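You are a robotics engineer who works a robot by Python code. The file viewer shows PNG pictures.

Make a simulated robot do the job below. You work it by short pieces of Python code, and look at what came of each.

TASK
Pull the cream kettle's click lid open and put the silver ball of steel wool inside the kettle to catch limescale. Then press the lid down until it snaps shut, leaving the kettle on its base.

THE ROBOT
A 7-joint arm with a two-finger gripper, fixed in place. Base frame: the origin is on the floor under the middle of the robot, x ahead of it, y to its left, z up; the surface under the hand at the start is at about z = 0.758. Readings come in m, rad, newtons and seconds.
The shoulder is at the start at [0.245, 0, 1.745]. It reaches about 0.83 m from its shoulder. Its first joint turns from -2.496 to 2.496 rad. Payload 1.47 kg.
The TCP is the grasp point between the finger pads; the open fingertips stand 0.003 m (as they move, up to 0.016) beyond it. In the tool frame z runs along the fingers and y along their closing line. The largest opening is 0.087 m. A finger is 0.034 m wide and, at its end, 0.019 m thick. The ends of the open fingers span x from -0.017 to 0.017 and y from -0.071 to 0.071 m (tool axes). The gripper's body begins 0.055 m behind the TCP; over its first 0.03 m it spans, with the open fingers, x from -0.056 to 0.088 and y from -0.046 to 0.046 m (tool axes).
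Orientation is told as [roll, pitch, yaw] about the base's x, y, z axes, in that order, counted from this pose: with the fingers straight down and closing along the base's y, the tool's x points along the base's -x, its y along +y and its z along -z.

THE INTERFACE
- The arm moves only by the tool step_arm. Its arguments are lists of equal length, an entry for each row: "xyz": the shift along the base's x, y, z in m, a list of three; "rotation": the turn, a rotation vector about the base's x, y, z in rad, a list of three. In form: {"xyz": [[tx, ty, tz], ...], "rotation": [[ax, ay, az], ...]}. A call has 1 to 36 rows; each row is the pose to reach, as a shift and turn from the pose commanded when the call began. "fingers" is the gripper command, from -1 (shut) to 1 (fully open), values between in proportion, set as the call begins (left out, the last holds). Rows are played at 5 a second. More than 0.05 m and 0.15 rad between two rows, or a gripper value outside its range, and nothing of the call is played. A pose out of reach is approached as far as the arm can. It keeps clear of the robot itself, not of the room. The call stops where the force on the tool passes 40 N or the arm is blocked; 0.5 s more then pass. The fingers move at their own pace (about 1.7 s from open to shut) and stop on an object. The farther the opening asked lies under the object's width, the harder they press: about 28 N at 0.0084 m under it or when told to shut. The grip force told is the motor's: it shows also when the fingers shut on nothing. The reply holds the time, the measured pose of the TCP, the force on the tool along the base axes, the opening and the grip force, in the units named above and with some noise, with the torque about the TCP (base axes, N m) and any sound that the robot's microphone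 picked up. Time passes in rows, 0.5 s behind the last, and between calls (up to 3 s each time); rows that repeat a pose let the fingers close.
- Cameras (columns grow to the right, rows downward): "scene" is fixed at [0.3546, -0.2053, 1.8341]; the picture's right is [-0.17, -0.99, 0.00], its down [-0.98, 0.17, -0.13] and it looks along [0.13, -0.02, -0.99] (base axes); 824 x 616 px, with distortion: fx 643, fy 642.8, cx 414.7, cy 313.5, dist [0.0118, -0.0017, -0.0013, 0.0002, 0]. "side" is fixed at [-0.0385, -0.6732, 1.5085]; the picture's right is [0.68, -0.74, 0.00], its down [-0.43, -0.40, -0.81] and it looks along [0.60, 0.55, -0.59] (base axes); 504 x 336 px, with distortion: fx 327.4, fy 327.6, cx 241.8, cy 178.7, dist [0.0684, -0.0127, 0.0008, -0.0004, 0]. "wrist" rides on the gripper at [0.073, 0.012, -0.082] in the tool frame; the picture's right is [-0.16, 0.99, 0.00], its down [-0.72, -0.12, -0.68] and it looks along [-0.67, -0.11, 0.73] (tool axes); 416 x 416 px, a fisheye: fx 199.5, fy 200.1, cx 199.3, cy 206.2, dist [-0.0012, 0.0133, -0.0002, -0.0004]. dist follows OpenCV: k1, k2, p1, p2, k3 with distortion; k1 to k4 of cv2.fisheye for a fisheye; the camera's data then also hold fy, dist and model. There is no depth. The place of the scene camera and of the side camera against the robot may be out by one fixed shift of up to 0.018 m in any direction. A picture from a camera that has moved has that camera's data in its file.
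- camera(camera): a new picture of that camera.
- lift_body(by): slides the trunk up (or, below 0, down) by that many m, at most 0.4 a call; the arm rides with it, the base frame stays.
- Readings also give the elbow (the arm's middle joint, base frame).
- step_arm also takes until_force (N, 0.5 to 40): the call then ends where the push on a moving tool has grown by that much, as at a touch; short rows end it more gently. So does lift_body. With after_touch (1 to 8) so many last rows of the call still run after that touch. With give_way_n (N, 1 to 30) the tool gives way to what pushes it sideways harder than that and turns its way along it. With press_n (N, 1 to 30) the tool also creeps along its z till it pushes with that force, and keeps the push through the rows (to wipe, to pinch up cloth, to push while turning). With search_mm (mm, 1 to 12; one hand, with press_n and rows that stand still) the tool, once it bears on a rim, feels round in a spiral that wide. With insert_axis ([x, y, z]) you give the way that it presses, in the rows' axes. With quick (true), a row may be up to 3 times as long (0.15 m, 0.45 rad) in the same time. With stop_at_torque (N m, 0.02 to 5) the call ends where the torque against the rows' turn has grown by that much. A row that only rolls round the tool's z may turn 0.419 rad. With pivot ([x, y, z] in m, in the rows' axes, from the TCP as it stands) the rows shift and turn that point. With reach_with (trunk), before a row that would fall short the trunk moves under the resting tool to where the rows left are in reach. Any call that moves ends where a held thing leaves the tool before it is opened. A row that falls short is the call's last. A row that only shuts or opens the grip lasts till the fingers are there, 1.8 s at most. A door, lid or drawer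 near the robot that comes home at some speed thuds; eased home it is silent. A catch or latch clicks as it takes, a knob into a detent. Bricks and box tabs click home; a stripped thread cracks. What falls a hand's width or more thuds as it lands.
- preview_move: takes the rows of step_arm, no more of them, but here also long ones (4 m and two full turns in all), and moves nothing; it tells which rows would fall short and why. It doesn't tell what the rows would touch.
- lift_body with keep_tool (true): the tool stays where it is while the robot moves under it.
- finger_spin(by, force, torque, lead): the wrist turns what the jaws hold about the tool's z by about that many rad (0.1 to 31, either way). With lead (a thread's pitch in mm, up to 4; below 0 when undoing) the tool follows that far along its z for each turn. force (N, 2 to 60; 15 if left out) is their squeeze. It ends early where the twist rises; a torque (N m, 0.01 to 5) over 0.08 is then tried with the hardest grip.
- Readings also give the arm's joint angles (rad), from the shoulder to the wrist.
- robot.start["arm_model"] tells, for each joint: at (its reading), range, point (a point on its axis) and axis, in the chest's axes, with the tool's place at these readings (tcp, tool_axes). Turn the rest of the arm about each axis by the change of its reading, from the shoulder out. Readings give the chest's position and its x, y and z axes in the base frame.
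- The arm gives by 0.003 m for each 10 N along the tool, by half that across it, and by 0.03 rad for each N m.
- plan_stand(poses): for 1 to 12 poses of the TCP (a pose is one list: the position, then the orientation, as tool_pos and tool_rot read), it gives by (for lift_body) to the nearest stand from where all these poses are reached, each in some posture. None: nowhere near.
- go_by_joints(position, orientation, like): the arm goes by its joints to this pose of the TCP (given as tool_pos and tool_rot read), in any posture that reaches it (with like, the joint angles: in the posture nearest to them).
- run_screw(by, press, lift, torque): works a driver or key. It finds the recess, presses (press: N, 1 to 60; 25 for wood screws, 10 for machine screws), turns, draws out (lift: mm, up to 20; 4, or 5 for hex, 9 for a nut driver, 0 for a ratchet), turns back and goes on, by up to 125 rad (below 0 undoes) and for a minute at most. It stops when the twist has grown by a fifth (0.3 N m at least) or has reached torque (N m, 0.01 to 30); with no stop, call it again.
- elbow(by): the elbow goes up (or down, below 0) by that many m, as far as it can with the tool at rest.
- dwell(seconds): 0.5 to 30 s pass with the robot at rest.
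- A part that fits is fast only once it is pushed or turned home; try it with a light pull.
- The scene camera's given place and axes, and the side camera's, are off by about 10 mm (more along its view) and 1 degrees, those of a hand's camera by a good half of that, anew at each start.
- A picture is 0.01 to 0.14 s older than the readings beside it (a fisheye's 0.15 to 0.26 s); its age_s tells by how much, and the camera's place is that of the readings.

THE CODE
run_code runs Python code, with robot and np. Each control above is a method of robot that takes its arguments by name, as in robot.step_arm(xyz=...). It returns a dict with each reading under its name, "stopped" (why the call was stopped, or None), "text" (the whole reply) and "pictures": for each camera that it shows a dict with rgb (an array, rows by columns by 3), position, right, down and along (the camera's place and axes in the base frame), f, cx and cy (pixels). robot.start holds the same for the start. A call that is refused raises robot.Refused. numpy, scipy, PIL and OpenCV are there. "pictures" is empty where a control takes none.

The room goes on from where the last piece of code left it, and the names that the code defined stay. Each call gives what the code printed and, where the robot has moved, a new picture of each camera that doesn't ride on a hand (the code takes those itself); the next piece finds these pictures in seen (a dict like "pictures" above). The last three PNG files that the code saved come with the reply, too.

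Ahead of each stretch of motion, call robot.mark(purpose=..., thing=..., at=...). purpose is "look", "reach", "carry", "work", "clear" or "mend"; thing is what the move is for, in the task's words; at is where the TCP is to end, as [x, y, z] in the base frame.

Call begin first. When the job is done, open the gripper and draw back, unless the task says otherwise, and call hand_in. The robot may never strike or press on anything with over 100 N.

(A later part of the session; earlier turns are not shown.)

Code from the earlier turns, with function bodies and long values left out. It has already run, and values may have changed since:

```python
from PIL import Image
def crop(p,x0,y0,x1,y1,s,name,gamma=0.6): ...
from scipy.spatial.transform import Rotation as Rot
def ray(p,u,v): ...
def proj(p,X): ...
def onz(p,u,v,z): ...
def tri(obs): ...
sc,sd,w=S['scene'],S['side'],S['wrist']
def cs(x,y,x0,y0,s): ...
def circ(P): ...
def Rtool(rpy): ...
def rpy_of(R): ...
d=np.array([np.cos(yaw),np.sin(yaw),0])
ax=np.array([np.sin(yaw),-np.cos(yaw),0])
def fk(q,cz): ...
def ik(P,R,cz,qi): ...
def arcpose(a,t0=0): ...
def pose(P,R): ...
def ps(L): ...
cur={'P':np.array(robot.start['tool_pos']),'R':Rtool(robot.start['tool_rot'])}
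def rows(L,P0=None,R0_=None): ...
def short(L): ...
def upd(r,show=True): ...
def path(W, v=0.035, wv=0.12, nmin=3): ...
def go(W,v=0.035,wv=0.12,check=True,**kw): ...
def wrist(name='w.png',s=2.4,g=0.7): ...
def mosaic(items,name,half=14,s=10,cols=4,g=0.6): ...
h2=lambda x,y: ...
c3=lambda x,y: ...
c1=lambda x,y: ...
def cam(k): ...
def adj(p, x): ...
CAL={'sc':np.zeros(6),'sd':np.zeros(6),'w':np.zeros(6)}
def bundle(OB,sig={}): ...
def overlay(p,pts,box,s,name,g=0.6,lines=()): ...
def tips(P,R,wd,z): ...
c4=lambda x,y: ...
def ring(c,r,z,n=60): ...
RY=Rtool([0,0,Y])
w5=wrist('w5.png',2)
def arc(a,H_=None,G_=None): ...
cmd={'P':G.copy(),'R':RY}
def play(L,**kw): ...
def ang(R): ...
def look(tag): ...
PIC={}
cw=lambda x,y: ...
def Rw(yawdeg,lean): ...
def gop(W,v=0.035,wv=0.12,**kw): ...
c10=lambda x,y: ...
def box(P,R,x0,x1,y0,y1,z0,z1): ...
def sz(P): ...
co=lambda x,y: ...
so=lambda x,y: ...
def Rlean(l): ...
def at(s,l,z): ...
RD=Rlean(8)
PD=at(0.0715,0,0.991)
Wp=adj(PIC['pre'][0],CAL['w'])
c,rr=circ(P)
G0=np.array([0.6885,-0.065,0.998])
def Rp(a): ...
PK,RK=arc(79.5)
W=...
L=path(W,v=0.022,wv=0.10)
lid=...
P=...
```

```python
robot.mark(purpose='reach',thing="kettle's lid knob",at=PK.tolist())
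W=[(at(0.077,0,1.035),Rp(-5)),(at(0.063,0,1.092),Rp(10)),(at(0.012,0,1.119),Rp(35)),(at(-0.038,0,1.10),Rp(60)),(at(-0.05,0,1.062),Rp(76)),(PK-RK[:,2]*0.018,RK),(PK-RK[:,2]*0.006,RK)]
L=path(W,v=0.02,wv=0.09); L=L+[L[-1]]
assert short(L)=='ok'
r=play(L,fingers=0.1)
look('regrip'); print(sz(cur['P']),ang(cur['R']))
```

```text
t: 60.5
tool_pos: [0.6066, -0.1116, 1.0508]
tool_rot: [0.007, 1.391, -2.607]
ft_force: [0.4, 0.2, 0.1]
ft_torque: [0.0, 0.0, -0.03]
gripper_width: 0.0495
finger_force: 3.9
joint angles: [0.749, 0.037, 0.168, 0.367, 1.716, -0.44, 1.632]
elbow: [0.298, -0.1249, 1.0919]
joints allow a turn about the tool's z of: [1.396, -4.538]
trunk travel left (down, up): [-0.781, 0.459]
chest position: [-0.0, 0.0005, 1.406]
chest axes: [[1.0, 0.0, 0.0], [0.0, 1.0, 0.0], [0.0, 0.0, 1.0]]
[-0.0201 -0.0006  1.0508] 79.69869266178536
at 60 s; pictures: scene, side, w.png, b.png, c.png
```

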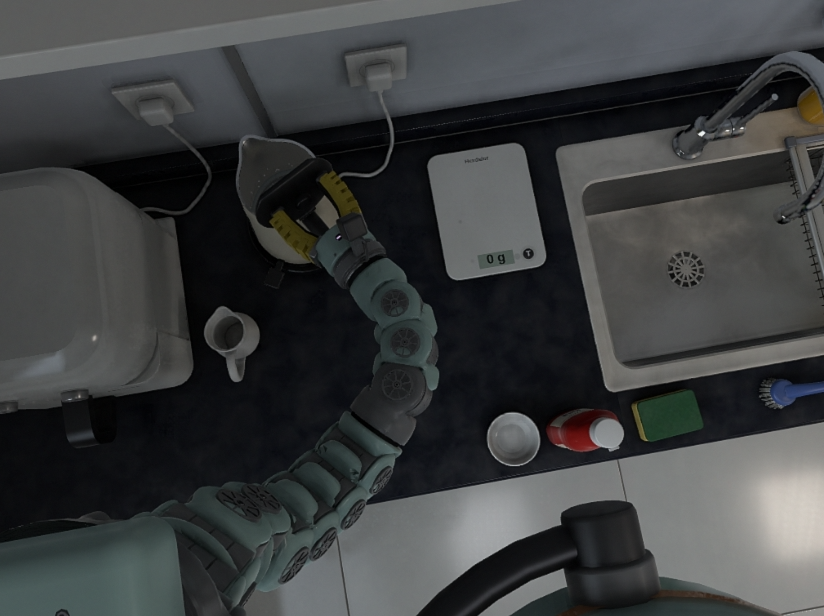

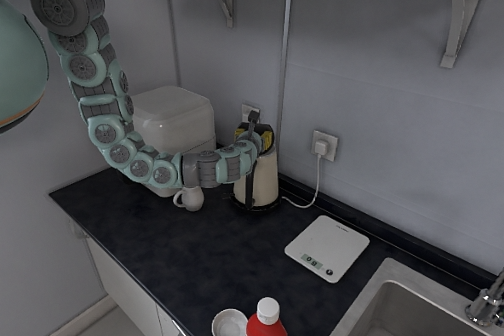

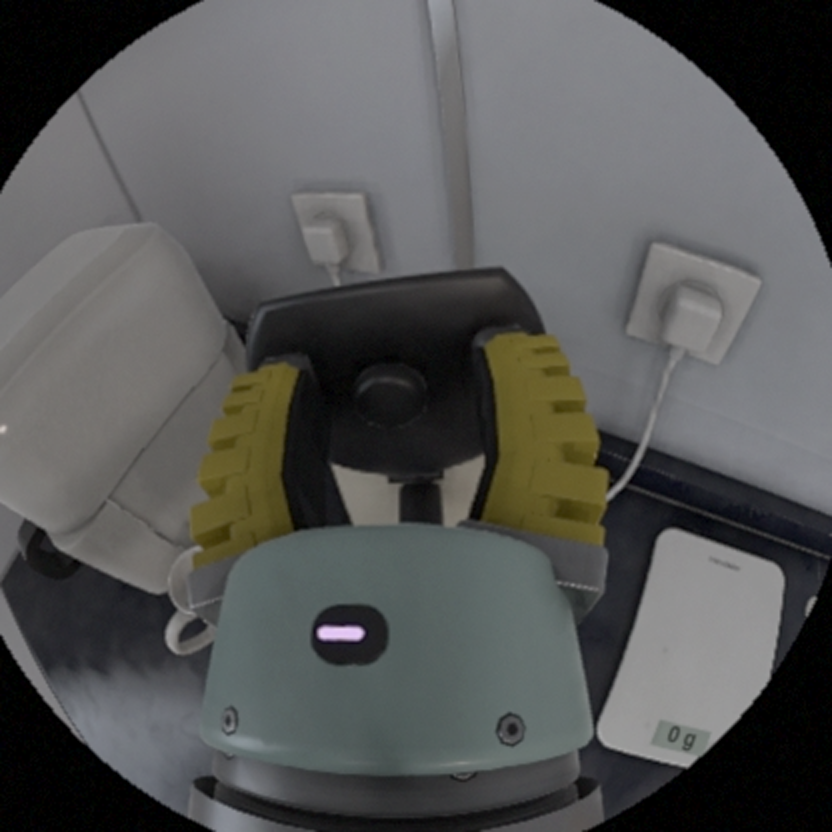

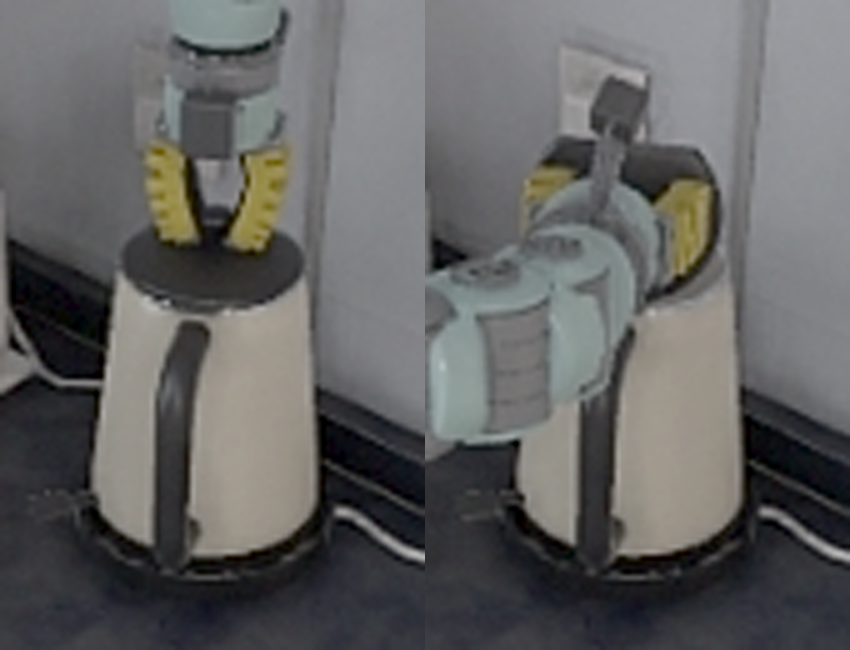

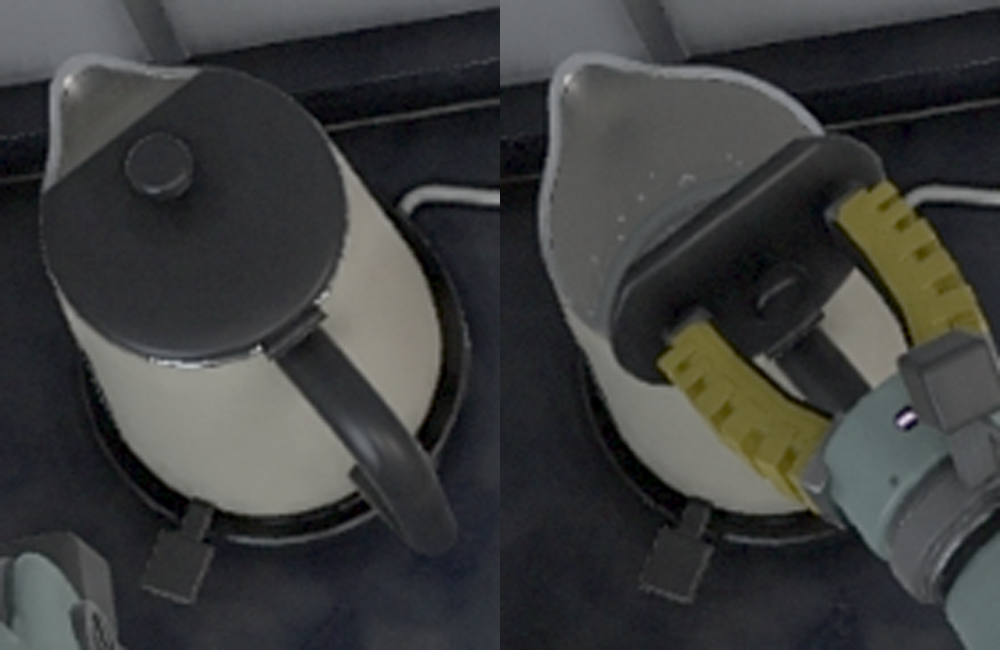

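```python
off=cur['P']-cmd['P']; print(off)
cmd['P']=cur['P'].copy()
G0=np.array([0.6885,-0.065,0.998])-ax*0.0018
PK,RK=arc(79.5); P0=cmd['P']
r=play([(P0+(PK-P0)*f,RK) for f in (0.4,0.8,1,1,1,1)],fingers=-1)
print(sz(cur['P']))
assert 0.012<r['gripper_width']<0.025 and np.linalg.norm(r['ft_force'])<7
robot.mark(purpose='work',thing="kettle's click lid",at=arc(0)[0].tolist())
L=[arc(a) for a in (77.5,74,69.5,64.5,59.5,54.5,49.5,44.5,39.5,35,30.5,26,22,18.5,15.5,13,11.5)]
print(short(L+[arc(0),arc(-3)]))
r=play(L,until_force=12)
look('c11'); print(sz(cur['P']),ang(cur['R']))
```

```text
[-0.0013 -0.0001  0.0009]
t: 61.9
tool_pos: [0.6128, -0.1073, 1.0486]
tool_rot: [0.02, 1.389, -2.596]
ft_force: [-3.7, 1.4, 4.0]
mean force: [-2.59, 1.43, 2.81]
ft_torque: [-0.1, 0.08, -0.09]
gripper_width: 0.0182
finger_force: 27.8
joint angles: [0.728, 0.035, 0.161, 0.367, 1.698, -0.429, 1.63]
elbow: [0.2939, -0.1209, 1.0896]
joints allow a turn about the tool's z of: [1.396, -4.538]
trunk travel left (down, up): [-0.781, 0.459]
chest position: [-0.0001, 0.0006, 1.406]
chest axes: [[1.0, 0.0, -0.0001], [0.0, 1.0, 0.0002], [0.0001, -0.0002, 1.0]]
[-0.0126 -0.0012  1.0486]
ok
t: 66.5
tool_pos: [0.6813, -0.0682, 1.0127]
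tool_rot: [-0.002, 0.201, -2.625]
ft_force: [-3.4, -0.1, 0.4]
ft_torque: [-0.03, 0.01, -0.07]
gripper_width: 0.016
finger_force: 28.4
joint angles: [-0.278, 0.218, 0.433, 0.281, 0.812, -0.578, 2.573]
elbow: [0.4837, -0.0814, 1.2056]
joints allow a turn about the tool's z of: [0.524, -5.585]
trunk travel left (down, up): [-0.781, 0.459]
chest position: [-0.0005, 0.0005, 1.4059]
chest axes: [[1.0, 0.0, -0.0009], [0.0, 1.0, 0.0], [0.0009, 0.0, 1.0]]
[ 0.0663 -0.0009  1.0127] 11.51679938315862
at 66 s; pictures: scene, side, w.png, b.png, c.png
```

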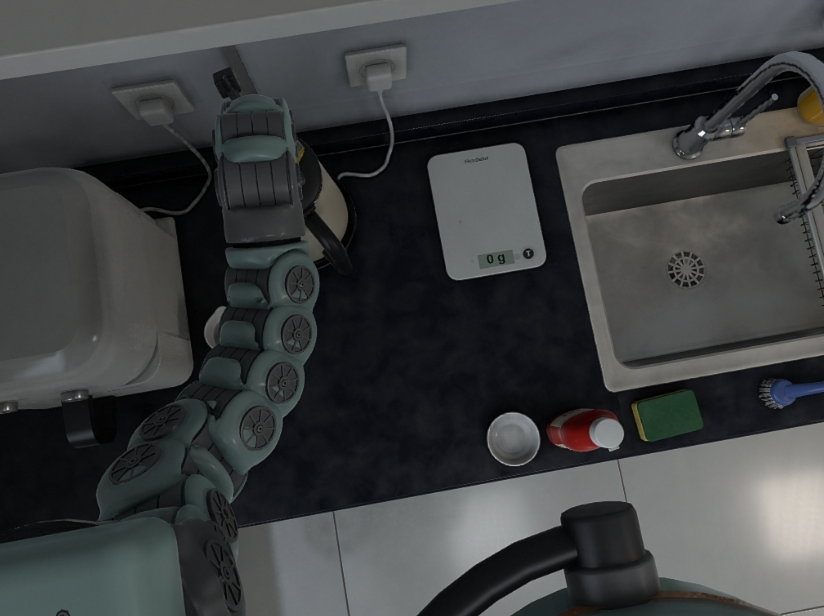

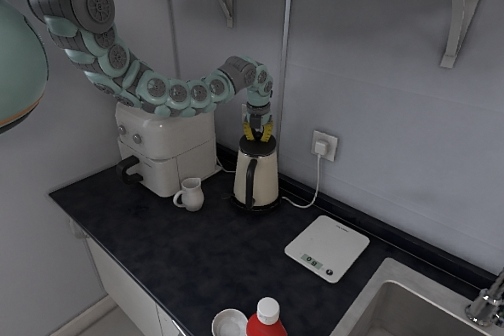

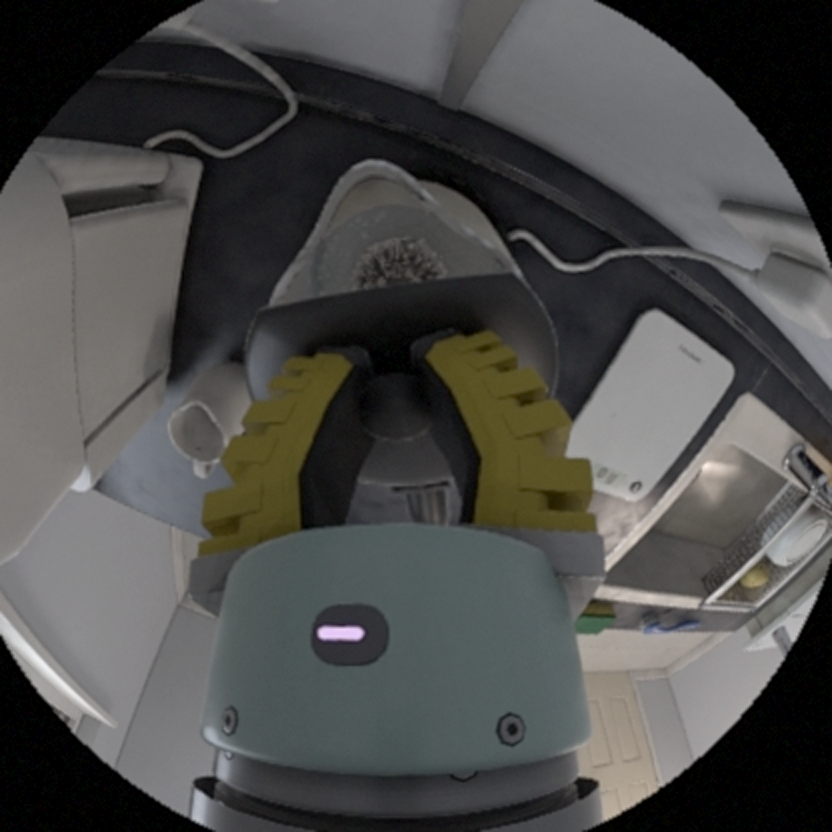

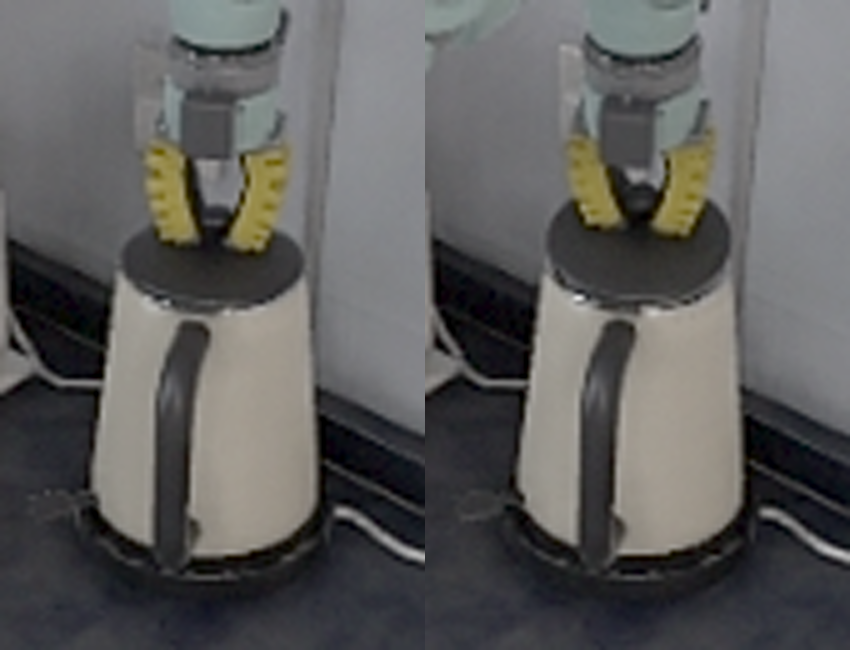

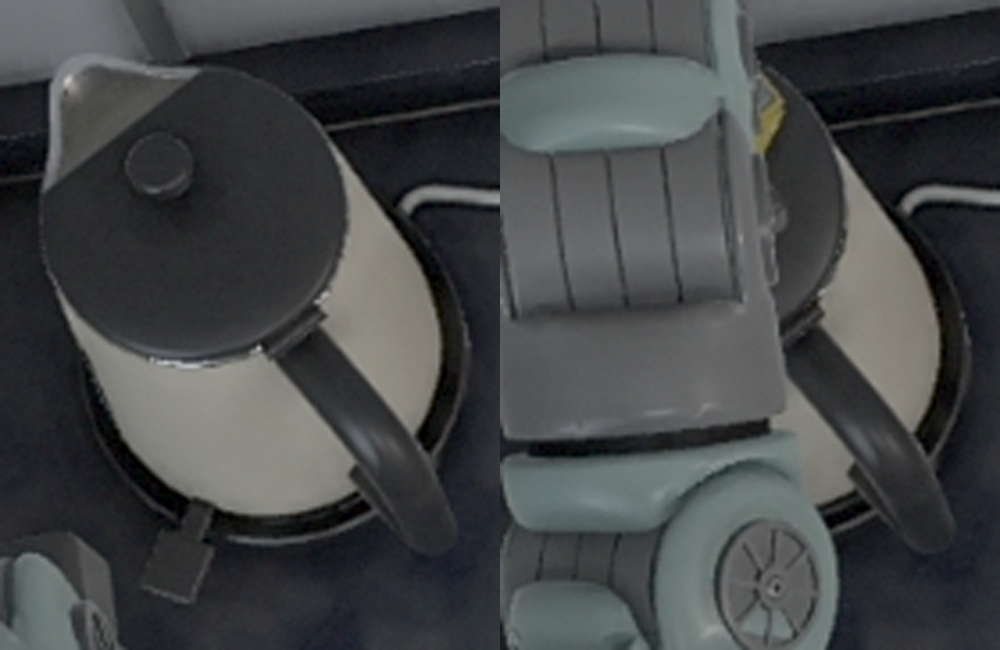

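```python
G0=G0-d*0.0012
E=arc(0)[0]
robot.mark(purpose='work',thing="kettle's click lid",at=(E+[0,0,-0.006]).tolist())
L=[arc(a) for a in (10,8,6,4,2.5,1,0)]+[(E+[0,0,-z],RY) for z in (0.0015,0.003,0.0045,0.006,0.006,0.006)]
r=play(L,until_force=16)
look('shut'); print(sz(cur['P']),ang(cur['R']))
a=overlay(w5,[],(110,60,300,270),3,None,0.55); b=overlay(PIC['shut'][0],[],(110,60,300,270),3,None,0.55)
Image.fromarray(np.hstack([a,b])).save('a.png')
```

```text
t: 69.2
tool_pos: [0.6864, -0.066, 0.9945]
tool_rot: [0.003, -0.017, -2.622]
ft_force: [-1.7, 0.6, 8.8]
mean force: [-3.01, 0.9, 9.1]
ft_torque: [-0.34, 0.62, -0.17]
gripper_width: 0.016
finger_force: 27.9
joint angles: [-0.41, 0.333, 0.37, 0.129, 0.361, -0.55, 2.402]
elbow: [0.5323, -0.0271, 1.2308]
joints allow a turn about the tool's z of: [0.698, -5.411]
trunk travel left (down, up): [-0.781, 0.459]
chest position: [0.0003, 0.0005, 1.4059]
chest axes: [[1.0, 0.0, 0.0006], [0.0, 1.0, 0.0001], [-0.0006, -0.0001, 1.0]]
heard: click
[ 0.0718 -0.0002  0.9945] -0.9743705027371604
at 69 s; pictures: scene, side, b.png, c.png, a.png
```

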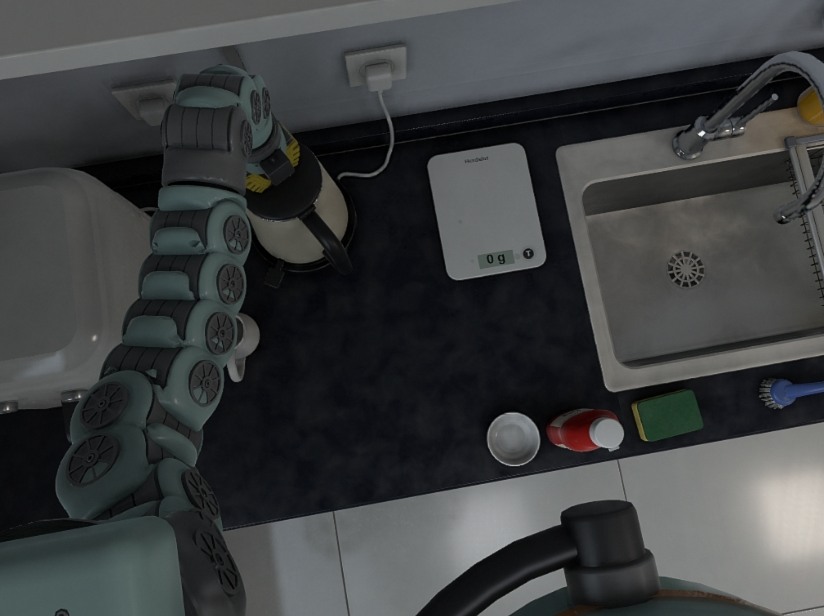

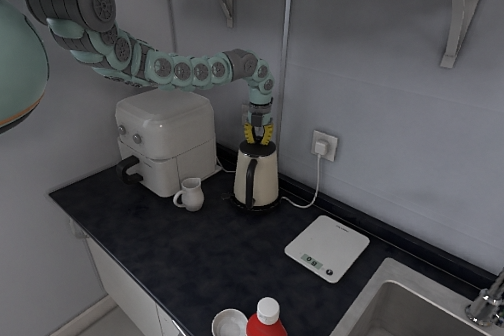

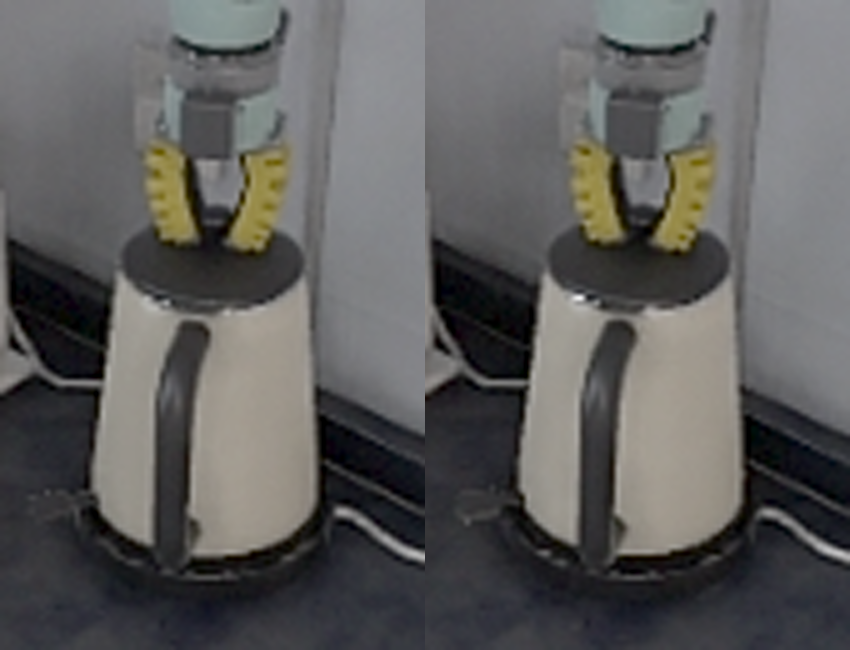

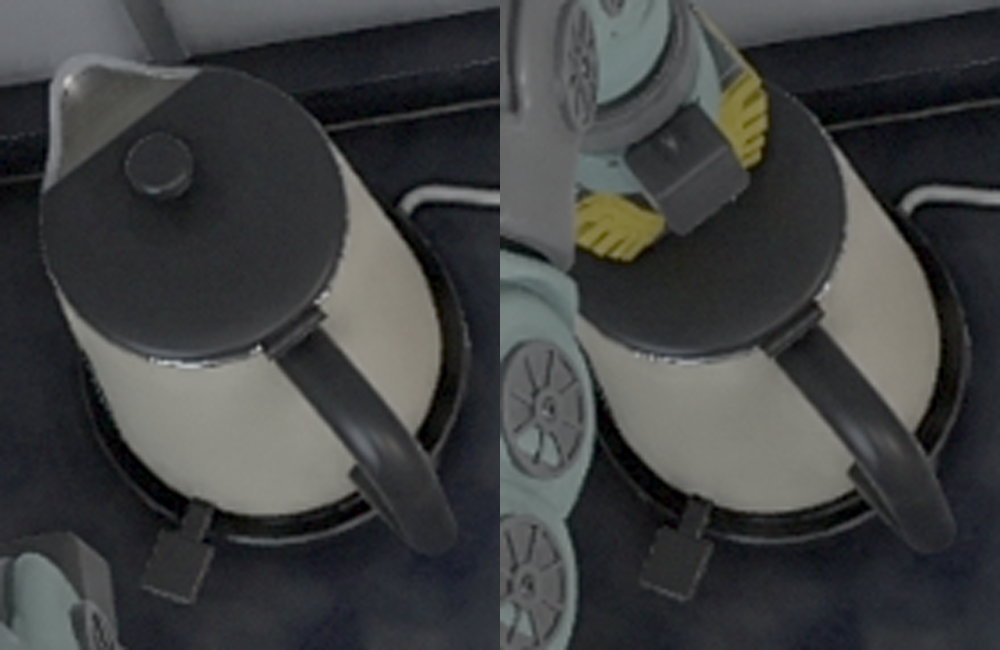

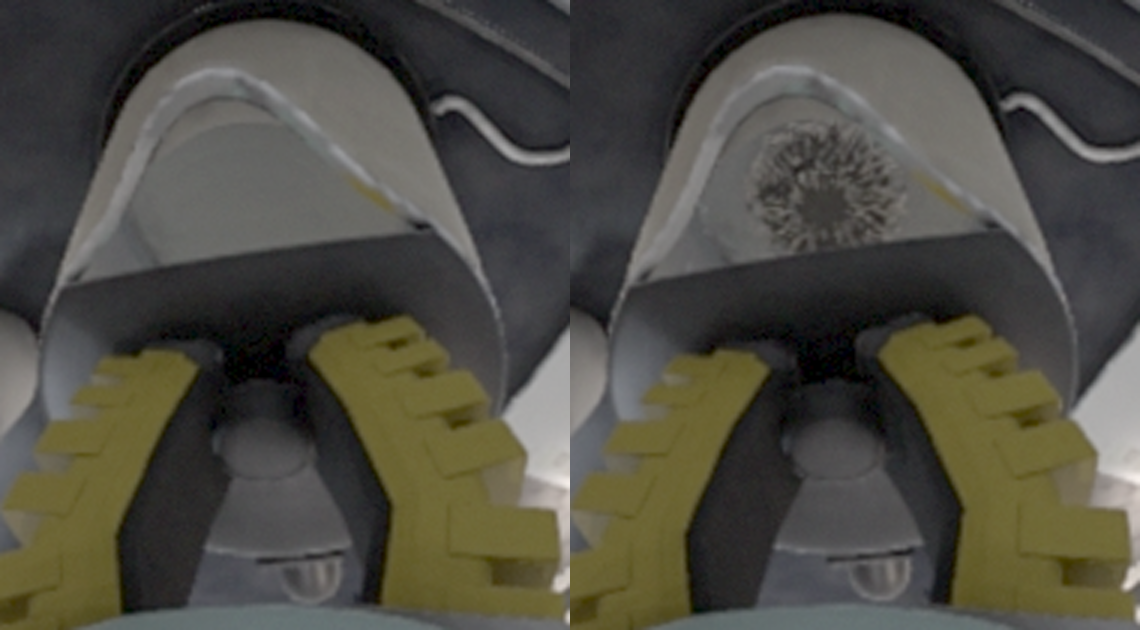

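```python
END=np.array([0.58,-0.17,1.09])
robot.mark(purpose='clear',thing="kettle's click lid",at=END.tolist())
N=cmd['P']+[0,0,0.0035]
r=play([(N,RY)]*3,fingers=0.15)
assert r['gripper_width']>0.04
r=gop([(N+[-0.002,-0.001,0.04],RY),(END,Rp(12))],v=0.03,fingers=1.0)
look('end')
a=overlay(sc,[],(0,100,824,500),1.2,None,0.7); b=overlay(PIC['end'][2],[],(0,100,824,500),1.2,None,0.7)
Image.fromarray(np.vstack([a,b])).save('a.png')
```

```text
t: 70.1
tool_pos: [0.6864, -0.0656, 0.9946]
tool_rot: [-0.001, 0.004, -2.619]
ft_force: [0.2, 0.1, -0.1]
mean force: [-0.09, 0.15, 0.86]
ft_torque: [0.0, 0.0, 0.0]
gripper_width: 0.0516
finger_force: 3.4
joint angles: [-0.41, 0.323, 0.379, 0.14, 0.405, -0.553, 2.405]
elbow: [0.5303, -0.0306, 1.2298]
joints allow a turn about the tool's z of: [0.698, -5.411]
trunk travel left (down, up): [-0.781, 0.459]
chest position: [-0.0, 0.0005, 1.4058]
chest axes: [[1.0, 0.0, 0.0], [0.0, 1.0, 0.0], [0.0, 0.0, 1.0]]
t: 72.4
tool_pos: [0.5775, -0.1655, 1.0898]
tool_rot: [0.0, 0.21, -2.618]
ft_force: [0.5, 0.1, 0.6]
ft_torque: [0.03, 0.01, -0.04]
gripper_width: 0.0874
finger_force: 0.1
joint angles: [0.213, 0.194, 0.641, 0.431, 1.504, -0.67, 2.648]
elbow: [0.3865, -0.1885, 1.2459]
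joints allow a turn about the tool's z of: [0.349, -5.585]
trunk travel left (down, up): [-0.781, 0.459]
chest position: [-0.0007, 0.0015, 1.382]
chest axes: [[1.0, 0.0, 0.0001], [0.0, 1.0, 0.0], [-0.0001, 0.0, 1.0]]
at 72 s; pictures: scene, side, b.png, c.png, a.png
```

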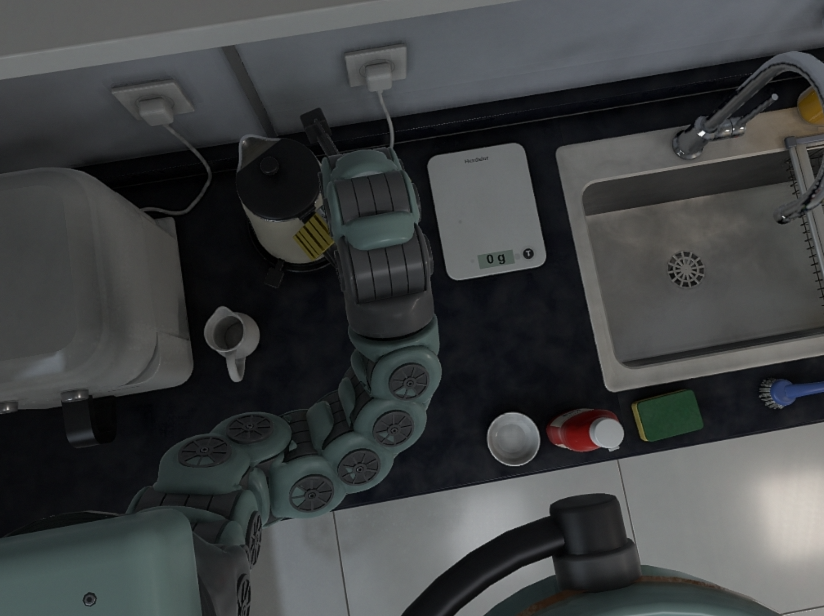

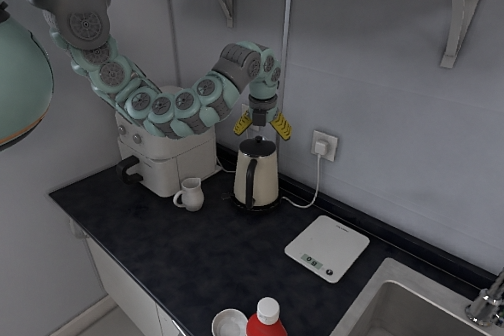

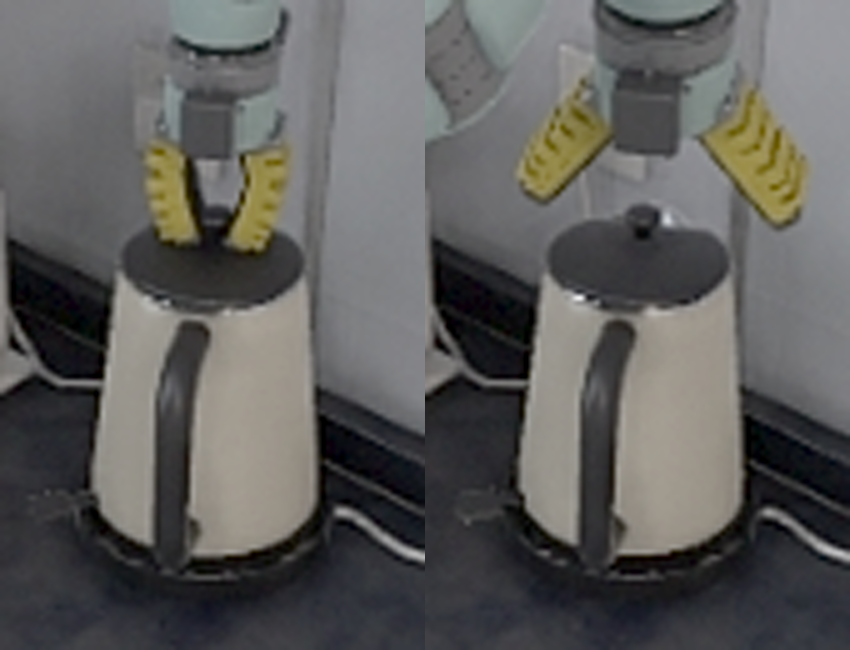

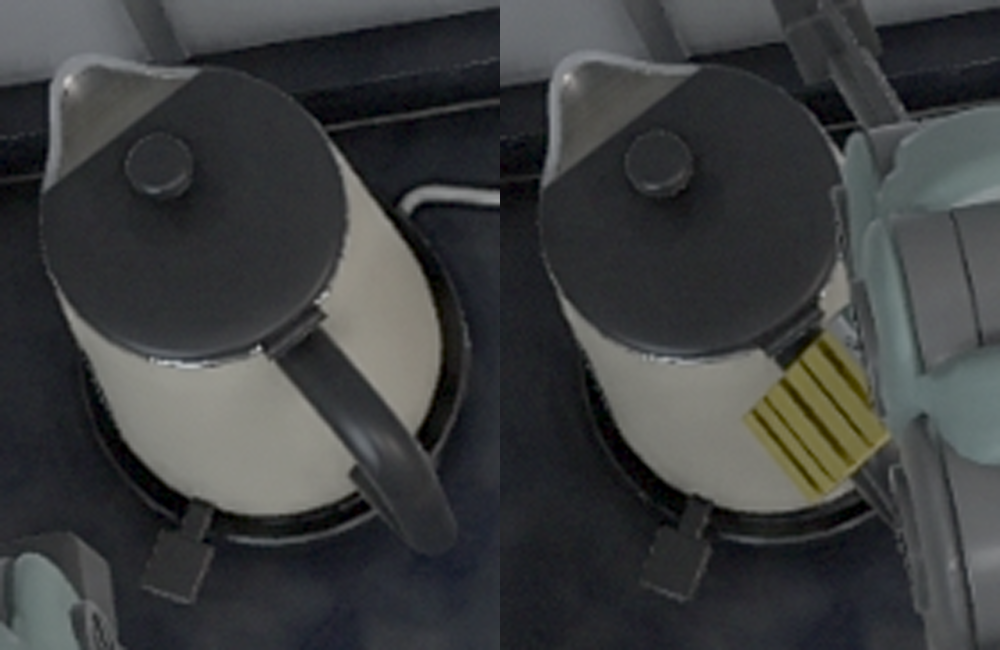

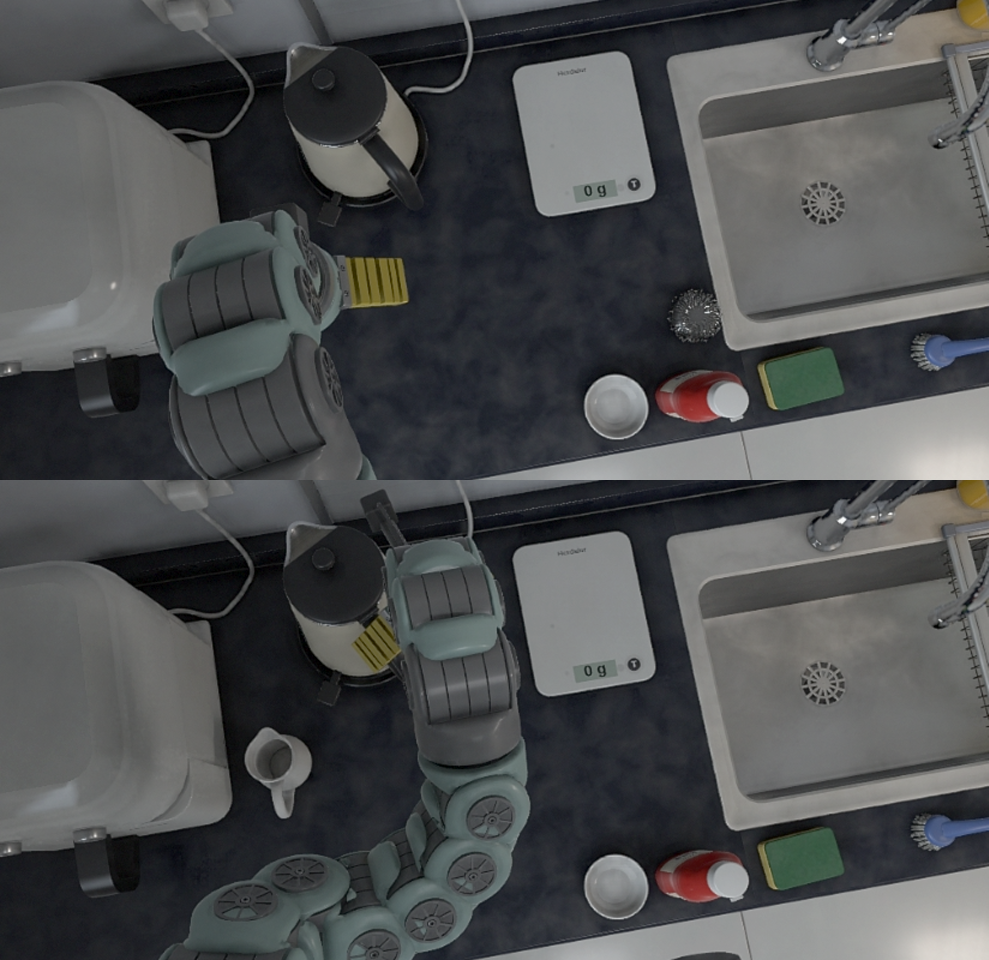

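Request:
hand_in()

```text
Handed in.
```

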